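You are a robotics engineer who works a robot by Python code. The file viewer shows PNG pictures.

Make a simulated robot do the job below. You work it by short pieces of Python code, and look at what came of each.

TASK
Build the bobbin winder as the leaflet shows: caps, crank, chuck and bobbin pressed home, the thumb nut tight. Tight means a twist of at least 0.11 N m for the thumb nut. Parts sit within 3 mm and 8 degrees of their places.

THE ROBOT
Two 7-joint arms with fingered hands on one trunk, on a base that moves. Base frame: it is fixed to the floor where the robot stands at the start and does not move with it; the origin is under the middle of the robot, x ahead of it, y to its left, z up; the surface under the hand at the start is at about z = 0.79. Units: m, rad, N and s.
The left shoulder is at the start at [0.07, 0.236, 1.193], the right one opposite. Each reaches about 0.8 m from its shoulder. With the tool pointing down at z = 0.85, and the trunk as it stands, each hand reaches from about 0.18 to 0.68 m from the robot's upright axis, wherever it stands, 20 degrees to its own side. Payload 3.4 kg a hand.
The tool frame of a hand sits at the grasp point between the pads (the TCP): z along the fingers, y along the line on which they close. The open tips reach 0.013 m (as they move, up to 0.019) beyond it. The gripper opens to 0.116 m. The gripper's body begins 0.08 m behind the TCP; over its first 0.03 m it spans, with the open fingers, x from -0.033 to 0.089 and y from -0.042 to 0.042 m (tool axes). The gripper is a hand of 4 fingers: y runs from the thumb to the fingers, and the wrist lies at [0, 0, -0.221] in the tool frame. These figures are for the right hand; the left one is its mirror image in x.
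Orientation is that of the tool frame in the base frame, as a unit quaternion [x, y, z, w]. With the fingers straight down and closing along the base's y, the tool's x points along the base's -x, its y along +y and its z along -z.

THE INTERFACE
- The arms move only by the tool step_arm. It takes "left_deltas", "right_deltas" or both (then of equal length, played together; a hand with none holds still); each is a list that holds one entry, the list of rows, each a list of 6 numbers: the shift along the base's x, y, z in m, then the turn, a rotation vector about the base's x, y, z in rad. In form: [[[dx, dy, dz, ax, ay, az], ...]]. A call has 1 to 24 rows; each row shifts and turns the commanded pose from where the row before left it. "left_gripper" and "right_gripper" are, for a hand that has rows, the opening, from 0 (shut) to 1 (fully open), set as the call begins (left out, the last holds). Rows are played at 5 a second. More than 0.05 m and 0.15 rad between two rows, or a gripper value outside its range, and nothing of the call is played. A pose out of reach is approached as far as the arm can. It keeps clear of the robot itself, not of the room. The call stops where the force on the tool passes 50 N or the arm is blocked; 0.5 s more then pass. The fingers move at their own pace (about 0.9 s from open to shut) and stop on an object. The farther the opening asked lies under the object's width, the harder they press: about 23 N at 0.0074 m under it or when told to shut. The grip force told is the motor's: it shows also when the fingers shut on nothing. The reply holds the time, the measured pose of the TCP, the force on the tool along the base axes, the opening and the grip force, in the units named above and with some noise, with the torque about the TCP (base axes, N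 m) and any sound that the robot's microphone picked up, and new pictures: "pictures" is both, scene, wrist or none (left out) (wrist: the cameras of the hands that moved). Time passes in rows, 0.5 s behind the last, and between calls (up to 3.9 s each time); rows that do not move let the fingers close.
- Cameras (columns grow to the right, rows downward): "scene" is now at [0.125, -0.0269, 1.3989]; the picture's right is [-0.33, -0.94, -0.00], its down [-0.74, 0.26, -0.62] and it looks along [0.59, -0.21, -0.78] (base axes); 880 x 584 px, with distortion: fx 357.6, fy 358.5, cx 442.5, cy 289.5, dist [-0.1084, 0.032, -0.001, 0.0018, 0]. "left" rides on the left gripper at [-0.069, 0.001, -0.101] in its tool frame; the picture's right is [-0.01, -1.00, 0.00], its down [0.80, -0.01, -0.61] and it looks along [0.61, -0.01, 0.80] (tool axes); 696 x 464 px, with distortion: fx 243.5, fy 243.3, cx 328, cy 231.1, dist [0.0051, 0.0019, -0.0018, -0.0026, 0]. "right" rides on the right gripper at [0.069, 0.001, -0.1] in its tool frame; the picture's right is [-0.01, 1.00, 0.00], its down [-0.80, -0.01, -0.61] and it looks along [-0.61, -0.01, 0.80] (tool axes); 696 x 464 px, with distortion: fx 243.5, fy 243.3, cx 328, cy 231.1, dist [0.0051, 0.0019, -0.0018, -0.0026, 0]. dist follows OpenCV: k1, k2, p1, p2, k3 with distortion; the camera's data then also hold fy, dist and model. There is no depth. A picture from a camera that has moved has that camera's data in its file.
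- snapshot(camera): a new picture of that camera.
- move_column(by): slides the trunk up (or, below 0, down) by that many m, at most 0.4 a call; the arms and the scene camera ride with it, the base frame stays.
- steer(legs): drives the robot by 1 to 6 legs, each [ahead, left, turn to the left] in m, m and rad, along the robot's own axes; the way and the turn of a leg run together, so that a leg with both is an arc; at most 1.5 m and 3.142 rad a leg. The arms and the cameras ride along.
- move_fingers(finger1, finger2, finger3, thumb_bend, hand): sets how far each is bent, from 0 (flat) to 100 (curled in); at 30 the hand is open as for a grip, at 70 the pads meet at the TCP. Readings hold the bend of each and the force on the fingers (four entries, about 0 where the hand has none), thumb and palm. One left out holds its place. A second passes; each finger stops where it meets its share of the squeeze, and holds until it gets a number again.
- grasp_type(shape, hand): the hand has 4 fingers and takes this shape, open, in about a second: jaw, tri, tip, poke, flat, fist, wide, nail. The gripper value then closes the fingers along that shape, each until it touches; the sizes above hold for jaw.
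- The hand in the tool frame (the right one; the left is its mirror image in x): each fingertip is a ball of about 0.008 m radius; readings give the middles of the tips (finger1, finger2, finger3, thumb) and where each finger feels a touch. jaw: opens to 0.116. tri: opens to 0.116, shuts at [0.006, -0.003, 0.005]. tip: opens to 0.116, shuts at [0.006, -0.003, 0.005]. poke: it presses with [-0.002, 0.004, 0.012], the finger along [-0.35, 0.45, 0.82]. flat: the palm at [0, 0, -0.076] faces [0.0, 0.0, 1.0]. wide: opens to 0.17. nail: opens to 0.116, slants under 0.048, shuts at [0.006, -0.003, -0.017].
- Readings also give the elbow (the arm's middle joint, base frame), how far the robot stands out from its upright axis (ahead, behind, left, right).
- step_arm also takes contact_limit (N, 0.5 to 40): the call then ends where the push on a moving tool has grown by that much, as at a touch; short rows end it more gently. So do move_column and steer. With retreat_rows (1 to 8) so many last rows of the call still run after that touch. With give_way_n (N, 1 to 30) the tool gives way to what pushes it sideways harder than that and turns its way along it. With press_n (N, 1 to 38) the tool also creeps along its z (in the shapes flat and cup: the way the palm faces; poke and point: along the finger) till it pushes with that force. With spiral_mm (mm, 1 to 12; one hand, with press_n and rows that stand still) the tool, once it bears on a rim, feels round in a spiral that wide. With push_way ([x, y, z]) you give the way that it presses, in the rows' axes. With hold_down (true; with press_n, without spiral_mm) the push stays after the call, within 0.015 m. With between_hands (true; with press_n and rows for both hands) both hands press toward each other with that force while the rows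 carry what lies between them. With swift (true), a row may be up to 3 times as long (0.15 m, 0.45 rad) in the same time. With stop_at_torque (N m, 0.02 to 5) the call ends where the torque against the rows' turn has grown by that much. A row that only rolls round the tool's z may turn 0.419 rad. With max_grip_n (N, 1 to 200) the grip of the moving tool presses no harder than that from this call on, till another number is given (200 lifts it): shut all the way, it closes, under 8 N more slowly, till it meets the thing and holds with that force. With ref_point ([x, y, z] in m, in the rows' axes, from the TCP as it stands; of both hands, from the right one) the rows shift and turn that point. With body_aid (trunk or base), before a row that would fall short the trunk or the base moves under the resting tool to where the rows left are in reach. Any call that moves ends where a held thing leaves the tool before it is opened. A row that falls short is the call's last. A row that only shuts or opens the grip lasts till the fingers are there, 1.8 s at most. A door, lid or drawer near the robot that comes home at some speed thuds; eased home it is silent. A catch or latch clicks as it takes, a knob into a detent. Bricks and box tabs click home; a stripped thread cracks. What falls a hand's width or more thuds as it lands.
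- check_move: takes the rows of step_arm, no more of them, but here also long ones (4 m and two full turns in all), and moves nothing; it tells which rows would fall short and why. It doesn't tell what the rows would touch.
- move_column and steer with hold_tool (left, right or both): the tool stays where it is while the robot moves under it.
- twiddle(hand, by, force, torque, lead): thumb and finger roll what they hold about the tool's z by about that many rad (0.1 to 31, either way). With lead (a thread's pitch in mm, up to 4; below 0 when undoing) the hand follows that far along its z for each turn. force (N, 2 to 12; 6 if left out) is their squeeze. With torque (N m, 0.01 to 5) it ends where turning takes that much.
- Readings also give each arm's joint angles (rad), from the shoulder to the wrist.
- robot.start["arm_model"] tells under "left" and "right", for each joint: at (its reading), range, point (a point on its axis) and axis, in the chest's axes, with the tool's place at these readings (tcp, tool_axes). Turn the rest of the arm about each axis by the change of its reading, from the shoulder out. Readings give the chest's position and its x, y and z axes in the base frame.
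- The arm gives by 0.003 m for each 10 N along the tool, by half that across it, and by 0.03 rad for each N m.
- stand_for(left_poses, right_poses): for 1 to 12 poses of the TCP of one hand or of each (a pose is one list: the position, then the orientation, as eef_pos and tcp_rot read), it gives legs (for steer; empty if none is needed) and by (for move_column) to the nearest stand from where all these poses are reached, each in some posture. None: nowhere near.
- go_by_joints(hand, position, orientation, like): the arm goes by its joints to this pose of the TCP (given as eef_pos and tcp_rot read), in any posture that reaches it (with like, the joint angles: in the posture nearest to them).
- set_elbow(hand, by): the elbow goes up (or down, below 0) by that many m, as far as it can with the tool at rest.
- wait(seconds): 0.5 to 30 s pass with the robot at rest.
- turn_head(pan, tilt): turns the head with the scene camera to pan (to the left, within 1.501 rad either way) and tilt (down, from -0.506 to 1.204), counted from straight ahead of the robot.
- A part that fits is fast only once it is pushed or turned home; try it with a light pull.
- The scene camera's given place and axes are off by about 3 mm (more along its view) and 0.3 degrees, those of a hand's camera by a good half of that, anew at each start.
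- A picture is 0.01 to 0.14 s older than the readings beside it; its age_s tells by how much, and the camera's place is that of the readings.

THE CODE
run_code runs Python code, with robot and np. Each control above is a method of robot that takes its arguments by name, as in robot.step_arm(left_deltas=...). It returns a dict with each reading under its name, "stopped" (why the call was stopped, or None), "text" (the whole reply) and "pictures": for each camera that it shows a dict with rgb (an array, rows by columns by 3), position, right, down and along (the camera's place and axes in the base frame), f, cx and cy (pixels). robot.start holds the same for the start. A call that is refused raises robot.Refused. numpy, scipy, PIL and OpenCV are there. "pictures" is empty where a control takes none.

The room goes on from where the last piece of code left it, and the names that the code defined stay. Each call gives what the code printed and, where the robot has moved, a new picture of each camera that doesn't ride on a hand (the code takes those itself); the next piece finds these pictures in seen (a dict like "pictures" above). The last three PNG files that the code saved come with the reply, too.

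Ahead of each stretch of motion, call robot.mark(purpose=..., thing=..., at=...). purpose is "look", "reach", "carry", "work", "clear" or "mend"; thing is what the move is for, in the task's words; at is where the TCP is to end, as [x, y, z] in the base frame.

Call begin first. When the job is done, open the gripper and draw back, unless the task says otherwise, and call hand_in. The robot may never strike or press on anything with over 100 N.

Request:
begin()

```text
The code runs in /workdir/runs/start0.
clock: 0.0
left_eef_pos: [0.5226, 0.0293, 1.0581]
left_tcp_rot: [-0.001, 1.0, 0.001, 0.0]
left_ft_force: [0.3, 0.3, -0.4]
left_torque: [0.03, 0.02, -0.04]
left_gripper_width: 0.1159
left_gripper_force: 0.0
left_shape: jaw
left_bend: [30.0, 30.0, 30.0, 30.0]
left_finger forces: [0.0, 0.1, 0.0, 0.0, 0.0, 0.1]
left_fingertips: [[-0.0183, 0.0659, 0.0048], [0.0187, 0.0664, 0.0053], [0.0191, -0.0664, 0.0044], [-0.0198, -0.0661, 0.0052]]
left_joint angles: [1.597, 0.222, -1.326, 1.257, -1.625, 1.817, -0.539]
left_elbow: [0.3416, 0.2696, 1.2099]
right_eef_pos: [0.3383, -0.3342, 1.1025]
right_tcp_rot: [0.0, 1.0, 0.001, 0.0]
right_ft_force: [-0.9, -0.4, -0.1]
right_torque: [0.03, -0.01, 0.03]
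right_gripper_width: 0.1159
right_gripper_force: 0.1
right_shape: jaw
right_bend: [30.0, 30.0, 30.0, 30.0]
right_finger forces: [0.0, 0.1, 0.0, 0.1, 0.0, 0.1]
right_fingertips: [[0.0186, 0.0662, 0.005], [-0.019, 0.0656, 0.0051], [-0.0193, -0.066, 0.0051], [0.019, -0.0651, 0.005]]
right_joint angles: [0.171, 1.843, 0.195, 2.211, -1.133, 1.695, 2.241]
right_elbow: [0.0864, -0.498, 1.2762]
trunk travel left (down, up): [-0.7, 0.24]
robot x, y, heading: [-0.0025, 0.0011, -0.003]
stands out: [0.617, 0.263, 0.339, 0.573]
chest position: [0.004, -0.0021, 1.1933]
chest axes: [[1.0, 0.0, -0.0025], [0.0, 1.0, 0.0013], [0.0025, -0.0013, 1.0]]
head pan, tilt: [-0.339, 0.895]
at 0 s; pictures: scene
```

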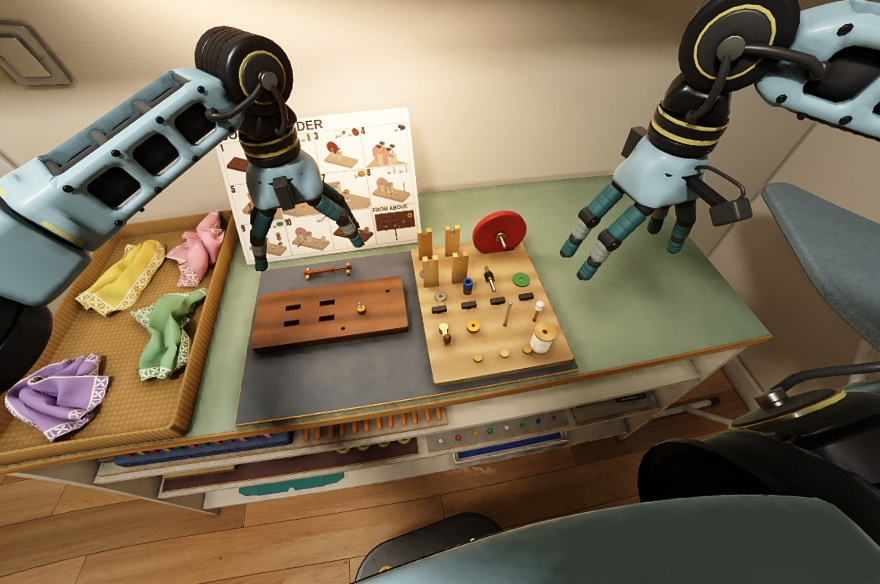

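```python
from PIL import Image
import cv2, os, json
print(os.getcwd())
print(robot.start.keys())
def save(p,name,scale=1,crop=None):
    im=Image.fromarray(p['rgb'] if isinstance(p,dict) else p)
    if crop: im=im.crop(crop)
    if scale!=1: im=im.resize((int(im.width*scale),int(im.height*scale)),Image.LANCZOS)
    im.save(name)
r=robot.snapshot(camera='left'); print(r.keys()); print(r['text'])
L0=r['pictures']['left']; print({k:v for k,v in L0.items() if k!='rgb'})
r=robot.snapshot(camera='right'); R0=r['pictures']['right']
r=robot.snapshot(camera='scene'); S0=r['pictures']['scene']
print({k:v for k,v in S0.items() if k!='rgb'})
save(L0,'l.png',2); save(R0,'r.png',2); save(S0,'s.png',4,(210,90,610,430))
print(robot.start['arm_model'])
```

```text
/workdir/runs/start0
dict_keys(['stopped', 'text', 'clock', 'left_eef_pos', 'left_tcp_rot', 'left_ft_force', 'left_torque', 'left_gripper_width', 'left_gripper_force', 'left_shape', 'left_bend', 'left_finger forces', 'left_fingertips', 'left_joint angles', 'left_elbow', 'right_eef_pos', 'right_tcp_rot', 'right_ft_force', 'right_torque', 'right_gripper_width', 'right_gripper_force', 'right_shape', 'right_bend', 'right_finger forces', 'right_fingertips', 'right_joint angles', 'right_elbow', 'trunk travel left (down, up)', 'robot x, y, heading', 'stands out', 'chest position', 'chest axes', 'head pan, tilt', 'pictures', 'arm_model'])
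dict_keys(['stopped', 'text', 'taken', 'pictures'])
taken
{'position': array([0.5895, 0.0295, 1.1591]), 'right': array([ 0.0096, -1.    , -0.0021]), 'down': array([-0.7937, -0.0089,  0.6083]), 'along': array([-0.6083, -0.0041, -0.7937]), 'f': 243.5, 'cx': 328.0, 'cy': 231.1, 'fy': 243.3, 'dist': array([ 0.0051,  0.0019, -0.0018, -0.0026,  0.    ]), 'model': 'radial', 'age_s': 0.039}
{'position': array([ 0.125 , -0.0269,  1.3989]), 'right': array([-3.323e-01, -9.432e-01, -4.000e-04]), 'down': array([-0.7374,  0.2601, -0.6234]), 'along': array([ 0.588 , -0.2069, -0.7819]), 'f': 357.6, 'cx': 442.5, 'cy': 289.5, 'fy': 358.5, 'dist': array([-0.1084,  0.032 , -0.001 ,  0.0018,  0.    ]), 'model': 'radial', 'age_s': 0.026}
{'left': {'at': [1.59767, 0.22131, -1.32575, 1.25611, -1.6256, 1.81636, -0.53966], 'range': [[-1.15192, 2.96706], [-0.40143, 2.56563], [-2.56563, 2.56563], [0.03491, 2.51327], [-2.86234, 2.86234], [-2.00713, 2.00713], [-3.00197, 3.00197]], 'point': [[0.067, 0.1707, 0.0], [0.067, 0.2376, 0.0], [0.1471, 0.2556, 0.0023], [0.3397, 0.2705, 0.0149], [0.4127, 0.2041, 0.0374], [0.5154, 0.0325, 0.0882], [0.5156, 0.0324, 0.0332]], 'axis': [[0.0, -1.0, 0.0013], [-0.0293, 0.0013, 0.9996], [-0.9752, -0.2195, -0.0283], [0.0817, -0.238, -0.9678], [-0.4974, 0.8317, -0.2465], [0.8579, 0.5139, 0.0027], [-0.0041, 0.0016, 1.0]], 'slides': [False, False, False, False, False, False, False], 'tcp': [0.5163, 0.0321, -0.1332], 'tool_axes': [[-1.0, 0.0, -0.0041], [0.0, 1.0, -0.0016], [0.0041, -0.0016, -1.0]]}, 'right': {'at': [0.17087, 1.84254, 0.19618, 2.21063, -1.13254, 1.69419, 2.2417], 'range': [[-1.15192, 2.96706], [-0.40143, 2.56563], [-2.56563, 2.56563], [0.03491, 2.51327], [-2.86234, 2.86234], [-2.00713, 2.00713], [-3.00197, 3.00197]], 'point': [[0.067, -0.1677, 0.0005], [0.067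, -0.2346, 0.0006], [0.0632, -0.3136, 0.0223], [0.0811, -0.4964, 0.0834], [0.1715, -0.4577, 0.1077], [0.3318, -0.3303, 0.1336], [0.332, -0.3304, 0.0786]], 'axis': [[0.0, -1.0, 0.0013], [-0.985, -0.0002, -0.1725], [-0.0463, -0.963, 0.2656], [-0.3549, 0.2644, 0.8967], [0.7766, 0.6173, 0.1254], [-0.6219, 0.7831, -0.0038], [0.0041, -0.0016, -1.0]], 'slides': [False, False, False, False, False, False, False], 'tcp': [0.3327, -0.3307, -0.0878], 'tool_axes': [[-1.0, -0.0003, -0.0041], [-0.0003, 1.0, -0.0016], [0.0041, -0.0016, -1.0]]}}
at 0 s; pictures: l.png, r.png, s.png
```

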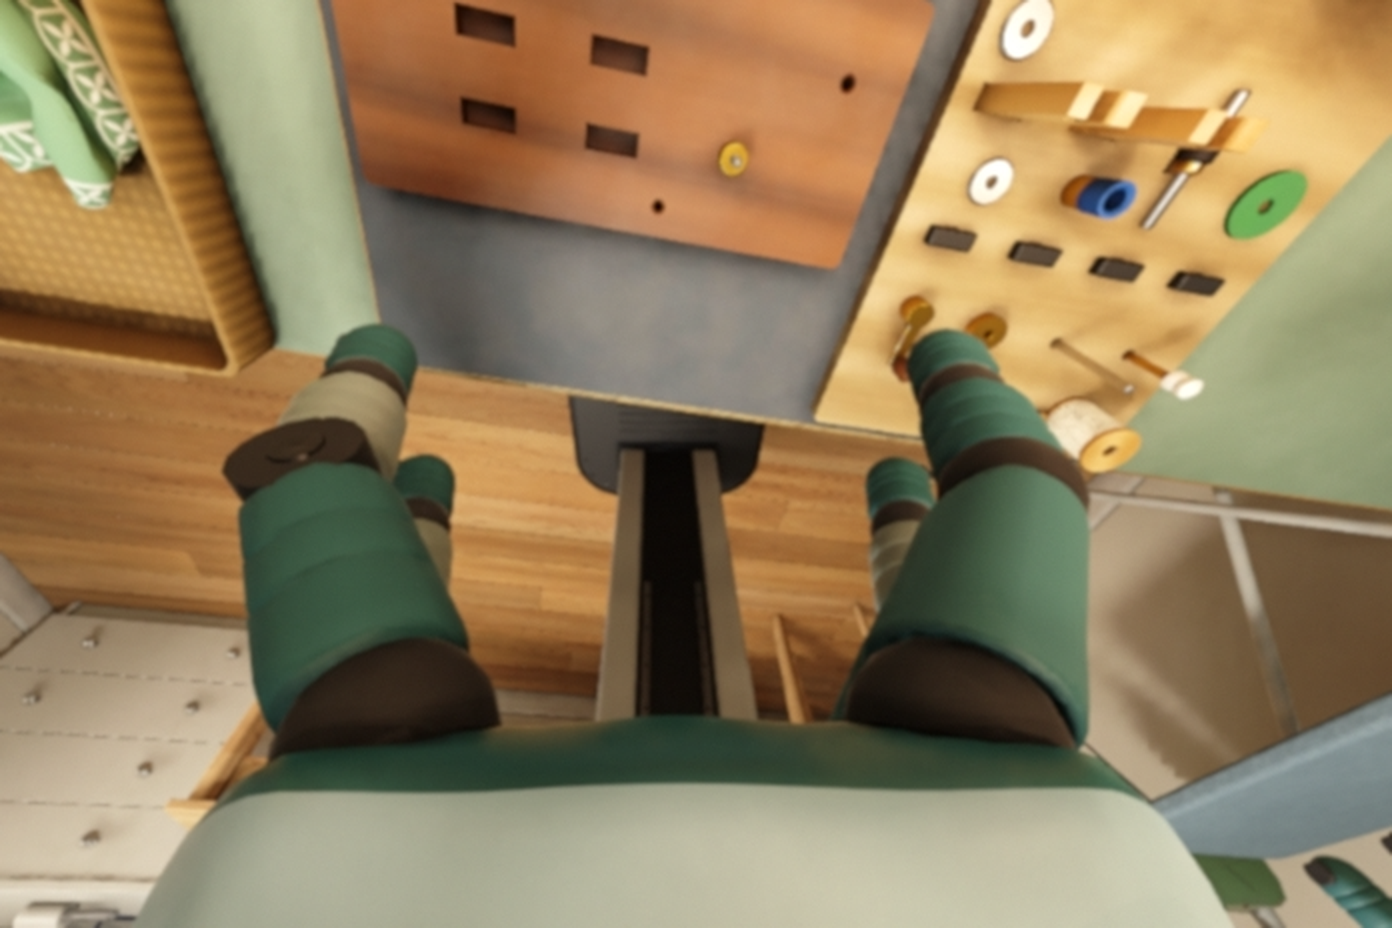

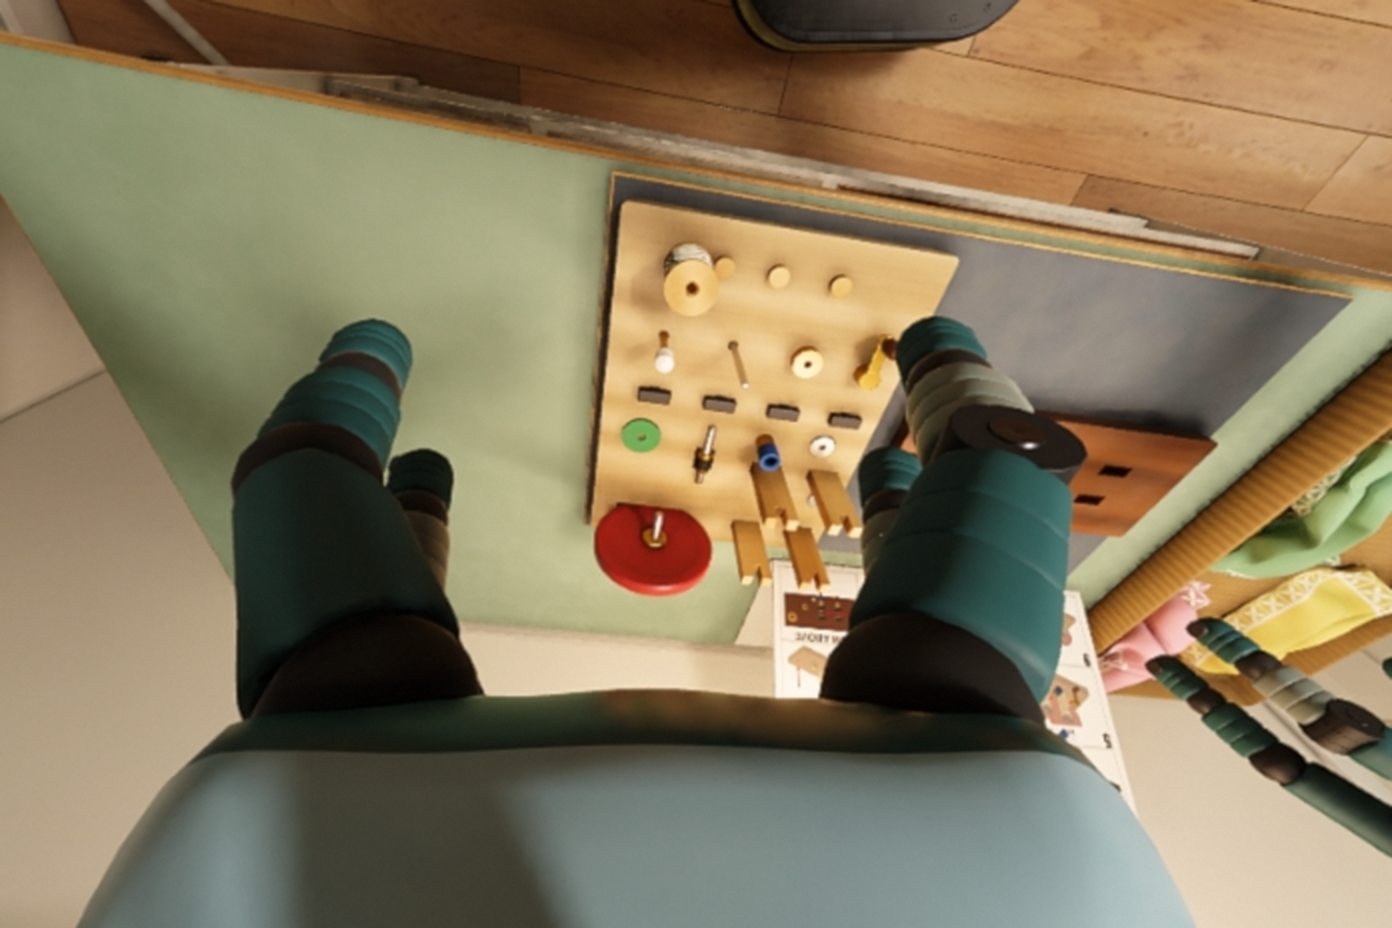

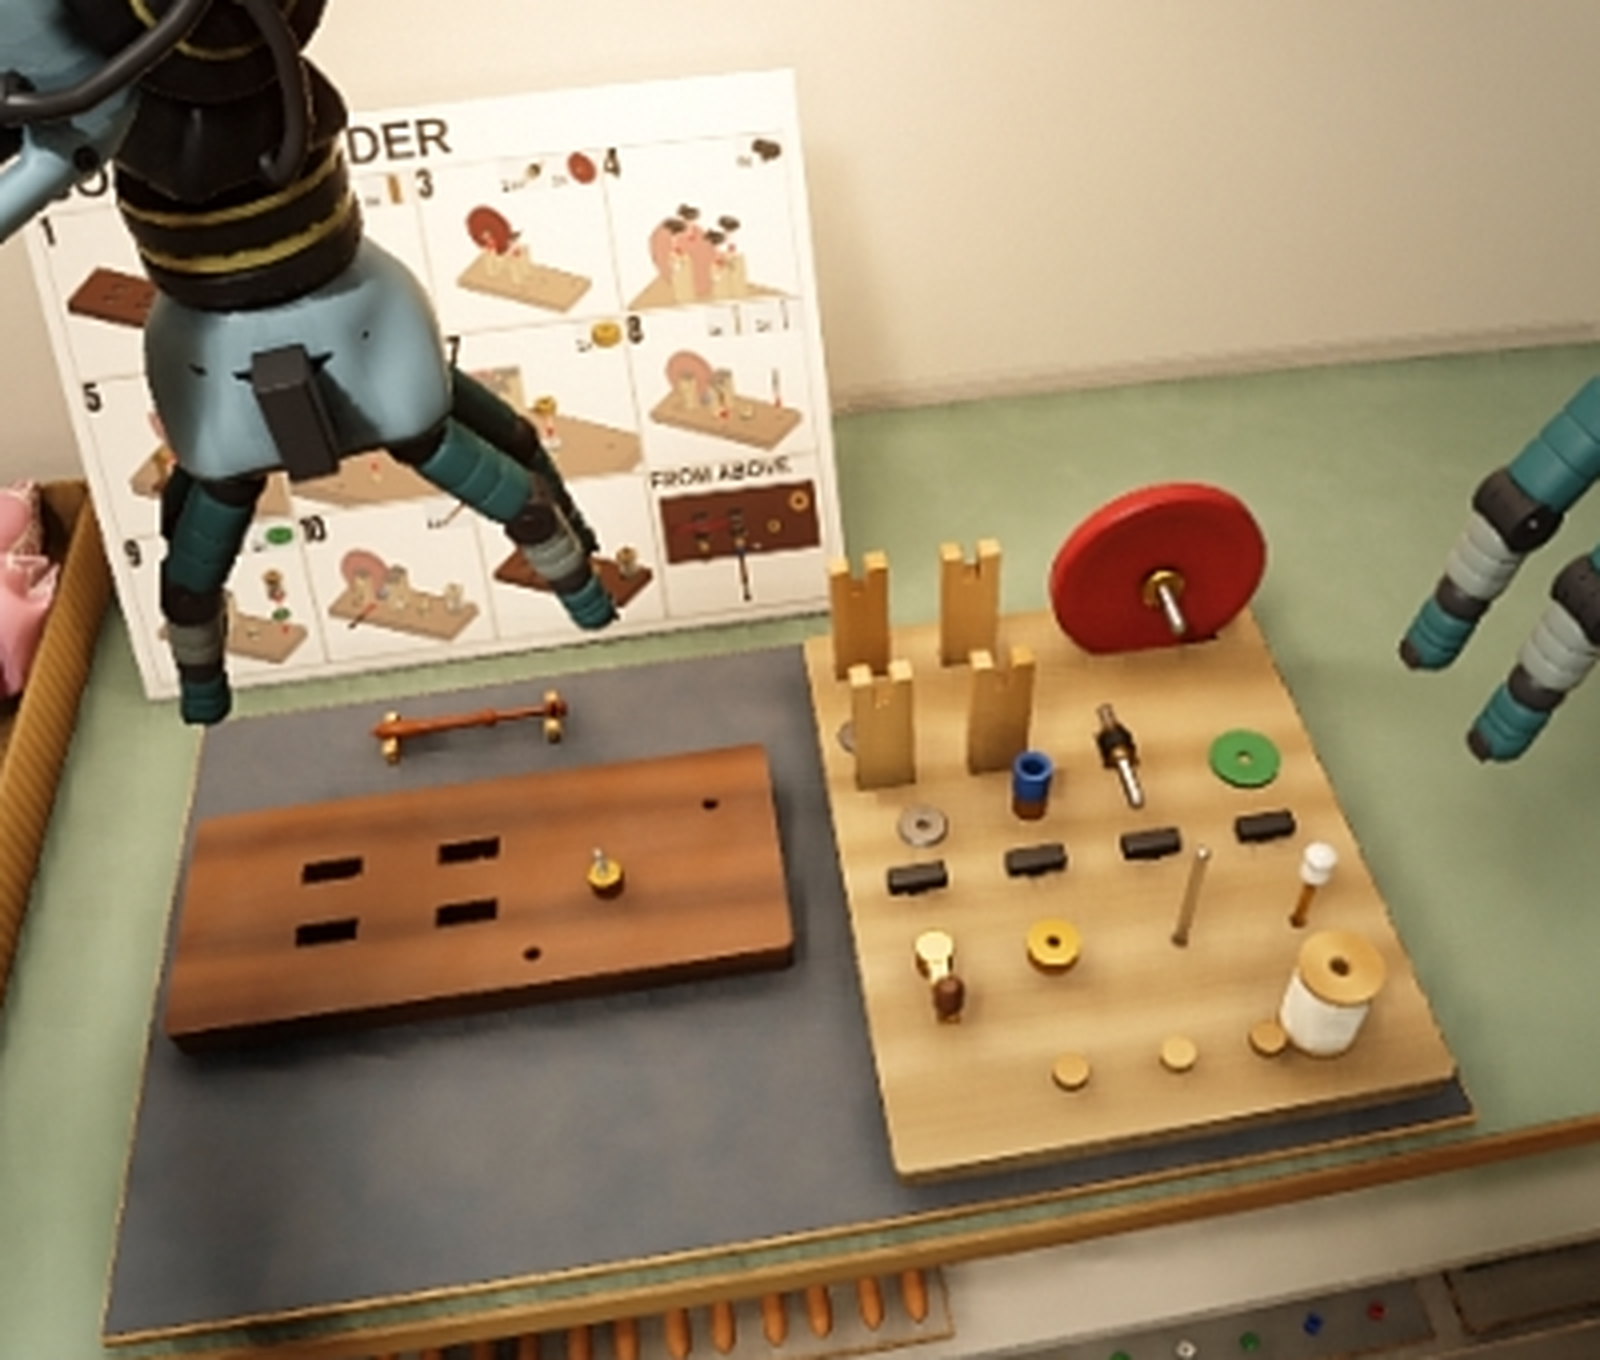

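```python
from scipy.spatial.transform import Rotation as Rot
np.set_printoptions(precision=4,suppress=True,linewidth=160)
def Kmat(p): return np.array([[p['f'],0,p['cx']],[0,p['fy'],p['cy']],[0,0,1.]])
def Rcam(p):
    M=np.stack([p['right'],p['down'],p['along']],1)
    U,_,Vt=np.linalg.svd(M); return U@Vt
def ray(p,uv):
    n=cv2.undistortPointsIter(np.array([[uv]],float),Kmat(p),np.array(p['dist'],float),None,None,(3,50,1e-9))[0,0]
    d=Rcam(p)@np.array([n[0],n[1],1.]); return np.array(p['position'],float),d/np.linalg.norm(d)
def onz(p,uv,z):
    o,d=ray(p,uv); return o+d*(z-o[2])/d[2]
def proj(p,X):
    X=np.atleast_2d(np.array(X,float)); Xc=(X-p['position'])@Rcam(p)
    uv,_=cv2.projectPoints(Xc.reshape(-1,1,3),np.zeros(3),np.zeros(3),Kmat(p),np.array(p['dist'],float))
    return uv.reshape(-1,2)
def tri(obs):
    A=np.zeros((3,3));b=np.zeros(3)
    for p,uv in obs:
        o,d=ray(p,uv);M=np.eye(3)-np.outer(d,d);A+=M;b+=M@o
    X=np.linalg.solve(A,b)
    return X,[ (proj(p,X)[0]-np.array(uv)).round(1) for p,uv in obs]
def sc(x,y): return (210+x/4-0.375,90+y/4-0.375)
def h2(x,y): return (x/2-0.25,y/2-0.25)
for n,o in dict(
 hole_far=[(S0,sc(710,803)),(L0,h2(848,83))],
 hole_near=[(S0,sc(532,953)),(L0,h2(658,207))],
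 green=[(S0,sc(1244,756)),(L0,h2(1266,205)),(R0,h2(641,436))],
 washer=[(S0,sc(923,824)),(L0,h2(991,181)),(R0,h2(822,446))],
 nut=[(S0,sc(1053,941)),(L0,h2(987,329)),(R0,h2(807,363))],
 spool=[(S0,sc(1340,966)),(L0,h2(1112,451)),(R0,h2(692,289))],
 blue=[(S0,sc(1032,766)),(L0,h2(1115,199)),(R0,h2(769,461))],
 slot=[(S0,sc(467,912)),(L0,h2(612,141))],
 matc=[(S0,sc(1474,1118)),(R0,h2(613,173))],
 ).items(): print(n,*tri(o))
for n,uv in dict(leafBL=sc(147,698),leafBR=sc(835,610),mat1=sc(105,1340),mat2=sc(205,722),bobL=sc(390,750),bobR=sc(553,725)).items(): print(n,onz(S0,uv,0.79))
```

```text
hole_far [ 0.5918 -0.0718  0.8263] [array([ 0.5, -0.4]), array([-1.3,  0.4])]
hole_near [0.5314 0.0304 0.8258] [array([ 1. , -0.4]), array([-1.5,  0.2])]
green [ 0.533  -0.3493  0.8178] [array([0.8, 0.3]), array([-1.9,  0.3]), array([0.2, 1.1])]
washer [ 0.5463 -0.173   0.8179] [array([1.1, 0.5]), array([-1.4, -0.1]), array([0.4, 1.1])]
nut [ 0.4553 -0.2062  0.8242] [array([0.9, 0.4]), array([-1.2,  0.2]), array([0.1, 1.2])]
spool [ 0.3785 -0.3089  0.8653] [array([ 1.1, -0.5]), array([-2. , -0.1]), array([0.2, 0.8])]
blue [ 0.5418 -0.2299  0.8468] [array([1.3, 0.4]), array([-1.3, -0.5]), array([0.7, 0.9])]
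slot [0.5648 0.0569 0.8265] [array([ 1. , -0.3]), array([-1.7,  0.2])]
matc [ 0.3175 -0.3645  0.7905] [array([0., 0.]), array([0. , 0.1])]
leafBL [0.812  0.2297 0.79  ]
leafBR [ 0.7416 -0.1815  0.79  ]
mat1 [0.4191 0.2523 0.79  ]
mat2 [0.7794 0.1954 0.79  ]
bobL [0.7194 0.0912 0.79  ]
bobR [ 0.7064 -0.0014  0.79  ]
at 0 s; pictures: none, as the robot has not moved
```

```python
ST=dict(robot.start)
LOG=[]
def upd(r):
    global ST
    for k,v in r.items():
        if k!='pictures': ST[k]=v
    LOG.append({k:v for k,v in r.items() if k not in('pictures','text')})
    return r
def pos(h): return np.array(ST[h+'_eef_pos'],float)
def rot(h): return Rot.from_quat(ST[h+'_tcp_rot'])
R_DOWN=Rot.from_quat([0,1,0,0])
def Rz(d): return Rot.from_euler('z',d,degrees=True)
def Ry(d): return Rot.from_euler('y',d,degrees=True)
def Rx(d): return Rot.from_euler('x',d,degrees=True)
CMD={h:[pos(h),rot(h)] for h in('left','right')}
def rows_to(p0,R0,p1,R1,step=0.035,ang=0.13,n=None):
    dp=np.array(p1,float)-p0; rv=(R1*R0.inv()).as_rotvec()
    if n is None: n=max(1,int(np.ceil(max(np.linalg.norm(dp)/step,np.linalg.norm(rv)/ang))))
    return [list(map(float,np.r_[dp/n,rv/n])) for _ in range(n)]
def brief(r,h):
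    e=(rot(h)*R_DOWN.inv()).as_euler('ZYX',degrees=True)
    print(f"[{r['clock']}] {h} p={pos(h)} ypr={e.round(1)} F={r[h+'_ft_force']} T={r[h+'_torque']} w={r[h+'_gripper_width']} g={r[h+'_gripper_force']} stop={r['stopped']}")
rows=rows_to(*CMD['left'],[0.52,0.33,1.02],Rz(81)*R_DOWN)
print(robot.check_move(left_deltas=[rows])['text'])
robot.mark(purpose='look',thing='leaflet',at=[0.52,0.33,1.02])
r=upd(robot.step_arm(left_deltas=[rows],pictures='both'))
CMD['left']=[np.array([0.52,0.33,1.02]),Rz(81)*R_DOWN]
print(r['text'])
def avg(cam,n=6):
    ps=[robot.snapshot(camera=cam)['pictures'][cam] for _ in range(n)]
    p=dict(ps[-1]); p['rgb']=np.mean([q['rgb'] for q in ps],0).round().astype(np.uint8)
    for k in('position','right','down','along'): p[k]=np.mean([q[k] for q in ps],0)
    p['_poss']=np.array([q['position'] for q in ps])
    return p
S1=avg('scene'); L1=avg('left',3)
print(S1['_poss'],L1['_poss'])
save(S1,'s.png',7,(205,100,435,275)); save(L1,'l.png',2)
```

```text
every row is in reach
left fingertips at the last pose, as now bent (base frame): [[0.456, 0.36, 1.014], [0.45, 0.323, 1.014], [0.58, 0.302, 1.015], [0.586, 0.339, 1.015]]
clock: 3.5
left_eef_pos: [0.5156, 0.3323, 1.0184]
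left_tcp_rot: [-0.65, 0.76, -0.004, 0.0]
left_ft_force: [-0.3, -0.1, -0.1]
left_torque: [0.02, -0.02, 0.02]
left_gripper_width: 0.1159
left_gripper_force: 0.1
left_shape: jaw
left_bend: [30.0, 30.0, 30.0, 30.0]
left_finger forces: [0.1, 0.0, 0.0, 0.0, 0.0, 0.0]
left_fingertips: [[-0.0183, 0.0659, 0.0048], [0.0187, 0.0664, 0.0053], [0.0191, -0.0664, 0.0044], [-0.0198, -0.0661, 0.0052]]
left_joint angles: [1.489, 1.016, -1.328, 1.536, -1.621, 1.735, 0.354]
left_elbow: [0.2379, 0.4534, 1.188]
right_eef_pos: [0.3382, -0.3319, 1.1024]
right_tcp_rot: [0.0, 1.0, 0.001, -0.001]
right_ft_force: [-0.6, 0.2, -0.2]
right_torque: [0.02, -0.05, 0.03]
right_gripper_width: 0.1159
right_gripper_force: 0.1
right_shape: jaw
right_bend: [30.0, 30.0, 30.0, 30.0]
right_finger forces: [0.0, 0.1, 0.1, 0.1, 0.1, 0.0]
right_fingertips: [[0.0186, 0.0662, 0.005], [-0.019, 0.0656, 0.0051], [-0.0193, -0.066, 0.0051], [0.019, -0.0651, 0.005]]
right_joint angles: [0.171, 1.834, 0.187, 2.215, -1.143, 1.691, 2.243]
right_elbow: [0.0888, -0.4984, 1.2787]
left joints allow a turn about the tool's z of: [3.316, -2.618]
trunk travel left (down, up): [-0.7, 0.24]
robot x, y, heading: [-0.0025, 0.0011, -0.003]
stands out: [0.596, 0.263, 0.521, 0.572]
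chest position: [0.0034, -0.0001, 1.1987]
chest axes: [[1.0, 0.0, -0.0022], [0.0, 1.0, 0.0001], [0.0022, -0.0001, 1.0]]
head pan, tilt: [-0.339, 0.895]
[[ 0.1246 -0.0253  1.4023]
 [ 0.1246 -0.0253  1.4023]
 [ 0.1246 -0.0253  1.4023]
 [ 0.1246 -0.0253  1.4023]
 [ 0.1246 -0.0253  1.4023]
 [ 0.1246 -0.0253  1.4023]] [[0.5261 0.3993 1.1185]
 [0.5261 0.3993 1.1185]
 [0.5261 0.3993 1.1185]]
at 3 s; pictures: scene, s.png, l.png
```

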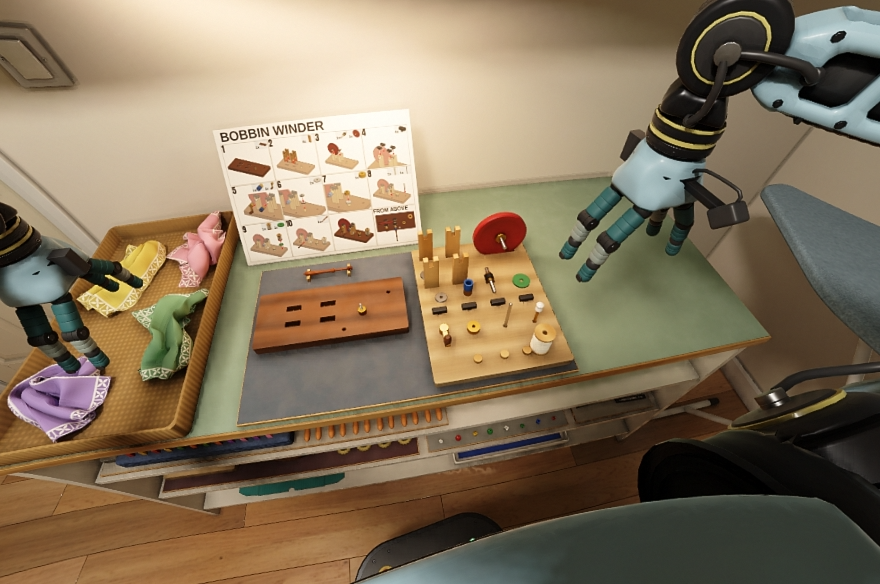

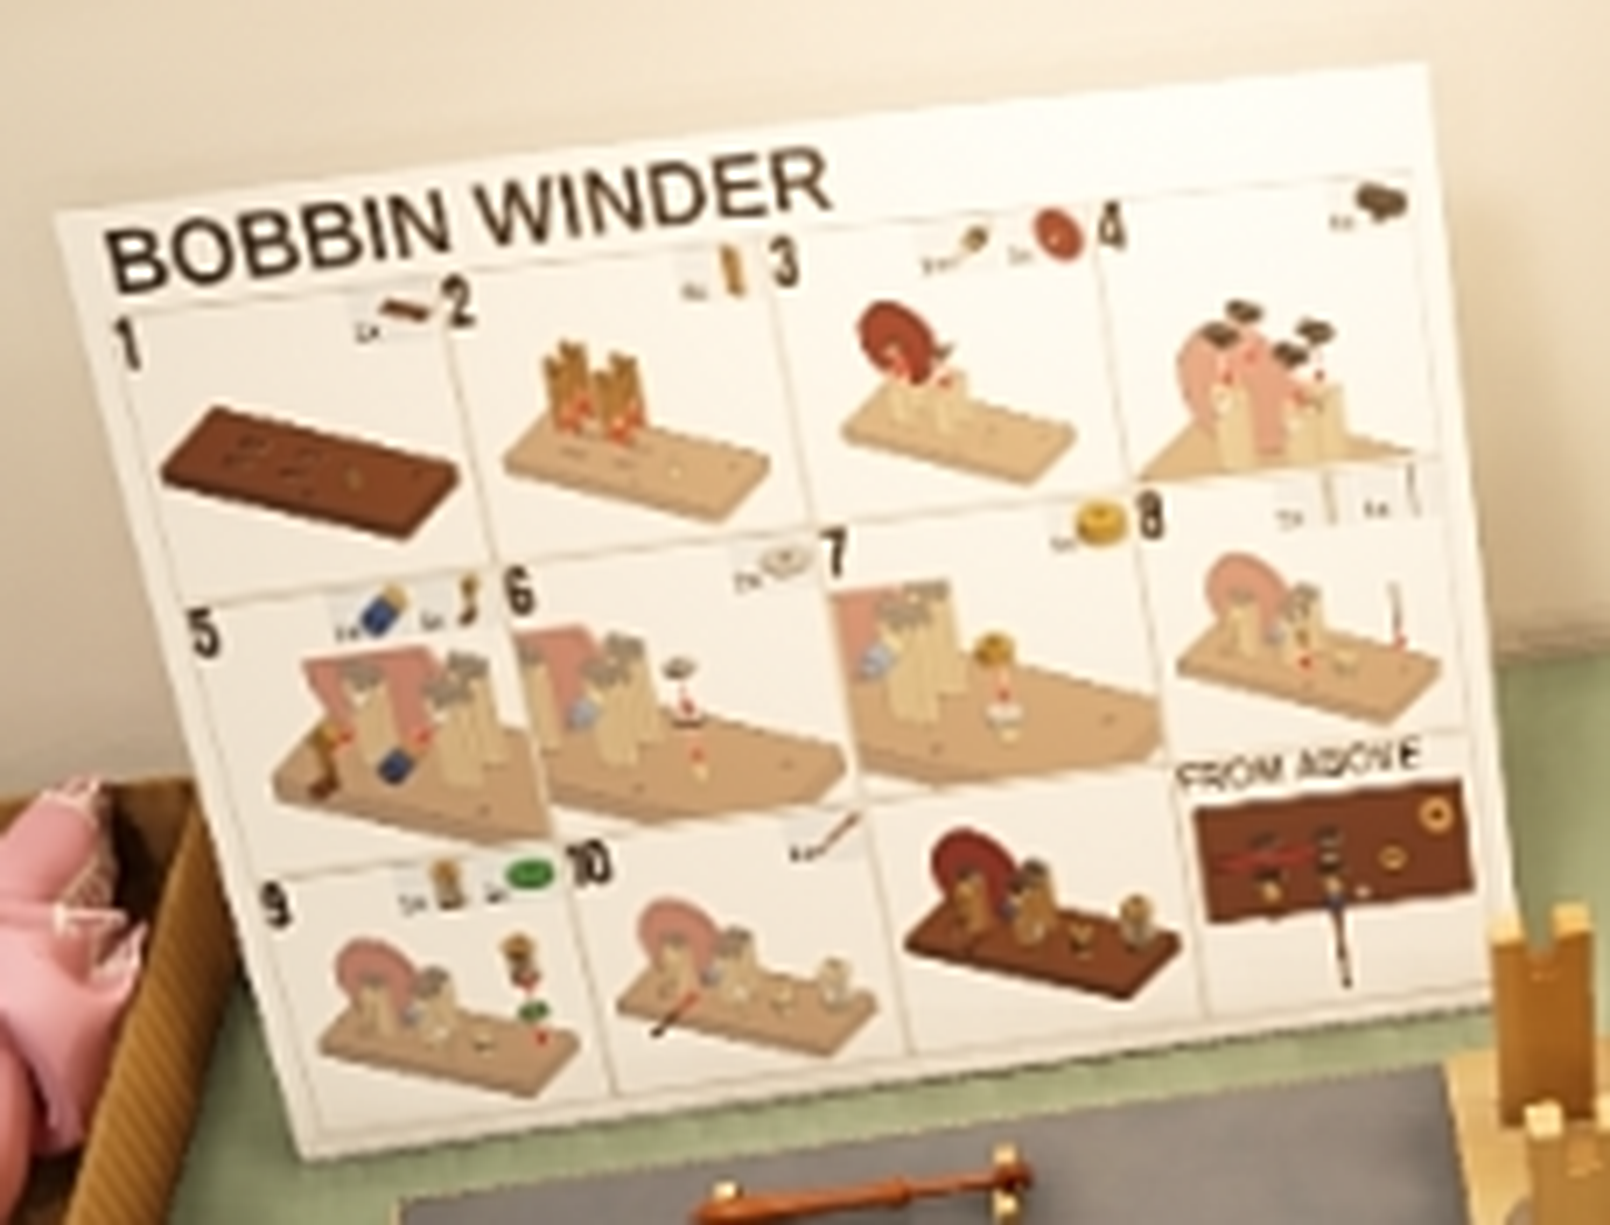

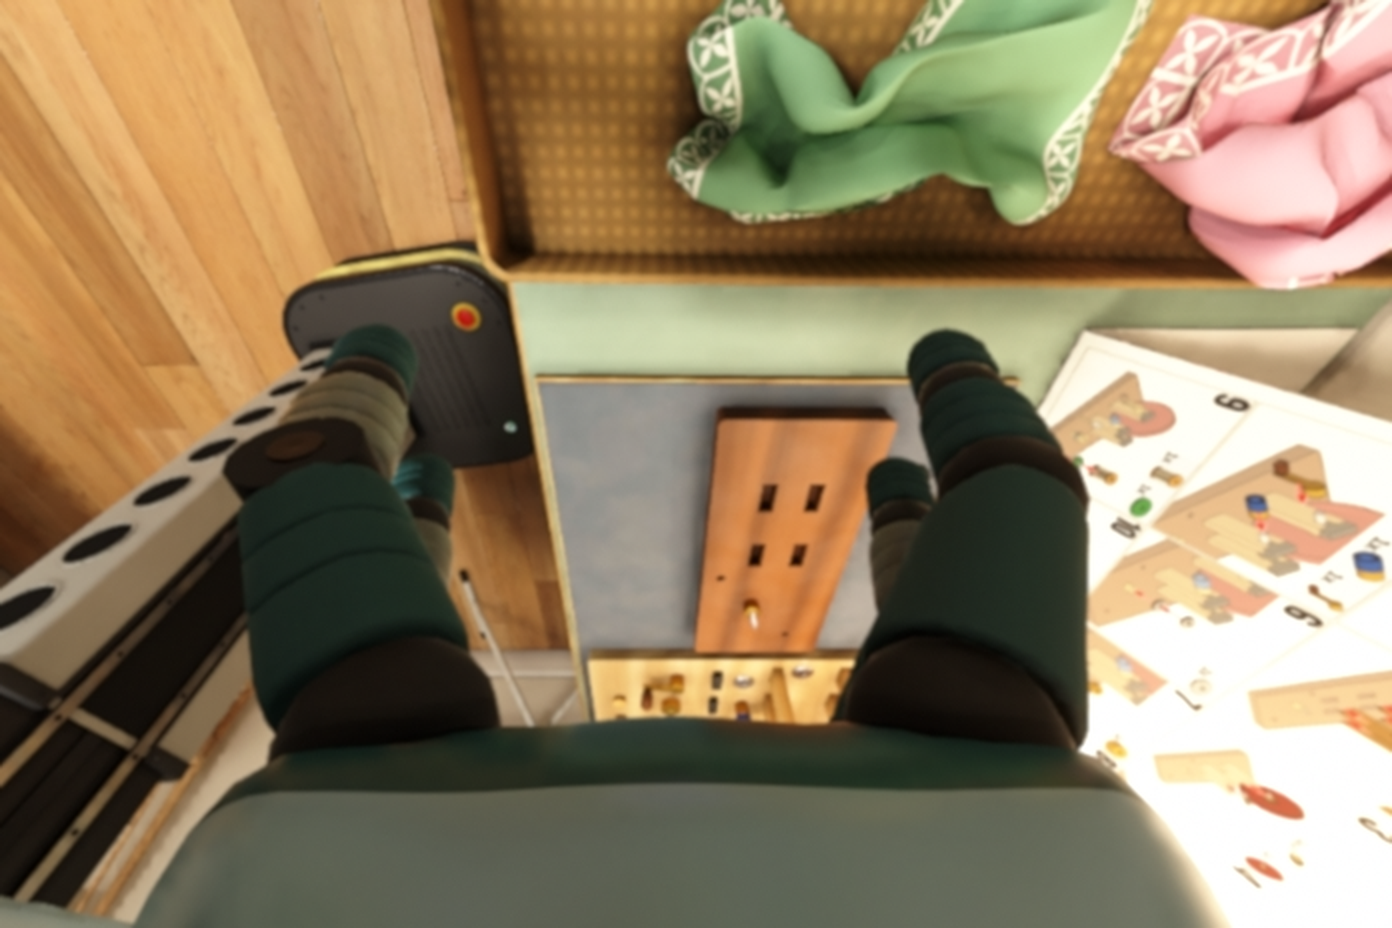

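```python
for uv in [(215,515),(620,438),(650,428)]: print('plinth',onz(S1,uv,0.0),onz(S1,uv,0.06))
for uv in [(0,470),(400,410),(770,338)]: print('edge',onz(S1,uv,0.79))
for z in (0.1,0.15,0.2,0.25):
    print(z,'basefront',onz(S1,(468,514),z),onz(S1,(400,535),z),onz(R0,h2(850,50),z),onz(L0,h2(670,400),z))
BL=onz(S1,(205+305/7,100+1160/7),0.79);BR=onz(S1,(205+1520/7,100+1008/7),0.79)
e=(BR-BL)/np.linalg.norm(BR-BL);print(BL,BR,np.linalg.norm(BR-BL),np.degrees(np.arctan2(e[0],-e[1])))
for B,uv in((BL,(205+55/7,100+212/7)),(BR,(205+1427/7,100+64/7))):
    o,d=ray(S1,uv);t=(B-o)@e/(d@e);print('top',o+t*d)
print('wheel',tri([(S0,sc(1178,630)),(R0,h2(659,513))]))
print('slotFL',tri([(S0,sc(332,869)),(L0,h2(486,24)),(L1,h2(815,497))]))
print('slotNL',tri([(S0,sc(326,932)),(L0,h2(488,115)),(L1,h2(768,497))]))
print('slotFR',tri([(S0,sc(469,849)),(L0,h2(620,54)),(L1,h2(798,555))]))
print('slotNR',tri([(S0,sc(467,912)),(L0,h2(612,141)),(L1,h2(756,555))]))
def P(p,R): return list(map(float,np.r_[p,R.as_quat()]))
Rd=Rz(-9)*R_DOWN
ps=[P([0.62,0.135,0.88],Rd),P([0.62,0.135,0.99],Rd),P([0.62,-0.35,0.99],Rd),P([0.62,-0.35,0.88],Rd),P([0.378,-0.309,0.85],Rd),P([0.72,0.04,0.81],Rd),P([0.46,-0.14,0.83],Rd)]
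print(robot.stand_for(right_poses=ps)['text'])
save(S1,'s.png',3,(150,380,700,584))
save(np.rot90(L1['rgb'][150:464,500:696],2).copy(),'l.png',5)
```

```text
plinth [0.4897 0.6964 0.    ] [0.4741 0.6655 0.06  ]
plinth [ 0.2546 -0.8034  0.    ] [ 0.2491 -0.7701  0.06  ]
plinth [ 0.2423 -0.9416  0.    ] [ 0.2372 -0.9024  0.06  ]
edge [0.4672 0.6383 0.79  ]
edge [ 0.3566 -0.0285  0.79  ]
edge [ 0.2315 -0.7968  0.79  ]
0.1 basefront [ 0.2139 -0.143   0.1   ] [0.228  0.0789 0.1   ] [0.2184 0.004  0.1   ] [-0.0248 -0.0078  0.1   ]
0.15 basefront [ 0.2105 -0.1385  0.15  ] [0.2241 0.0749 0.15  ] [ 0.2207 -0.0113  0.15  ] [ 0.0042 -0.0061  0.15  ]
0.2 basefront [ 0.207 -0.134  0.2  ] [0.2201 0.0709 0.2   ] [ 0.223  -0.0266  0.2   ] [ 0.0332 -0.0043  0.2   ]
0.25 basefront [ 0.2036 -0.1295  0.25  ] [0.2161 0.0669 0.25  ] [ 0.2253 -0.0419  0.25  ] [ 0.0622 -0.0025  0.25  ]
[0.8081 0.2267 0.79  ] [ 0.7358 -0.1882  0.79  ] 0.4211832412158345 -9.88286883751148
top [0.9569 0.2008 1.054 ]
top [ 0.8727 -0.2121  1.0592]
wheel (array([ 0.5962, -0.333 ,  0.857 ]), [array([0.1, 0.7]), array([-0.1,  0.7])])
slotFL (array([0.6152, 0.1197, 0.8231]), [array([1.1, 0.2]), array([-3. , -2.5]), array([-0.7,  0.4])])
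slotNL (array([0.5773, 0.1261, 0.8235]), [array([1. , 0.1]), array([-2.3, -1.7]), array([-0.7,  0.4])])
slotFR (array([0.6041, 0.0512, 0.8236]), [array([0.9, 0.3]), array([-2.1, -1.7]), array([-0.3,  0.5])])
slotNR (array([0.5662, 0.0574, 0.8237]), [array([0.9, 0. ]), array([-2. , -1.5]), array([-0.5,  0.4])])
legs: [[0.075, 0.075, 0.0], [0.0, 0.0, 0.524]]
by: 0.0
at 3 s; pictures: scene, s.png, l.png
```

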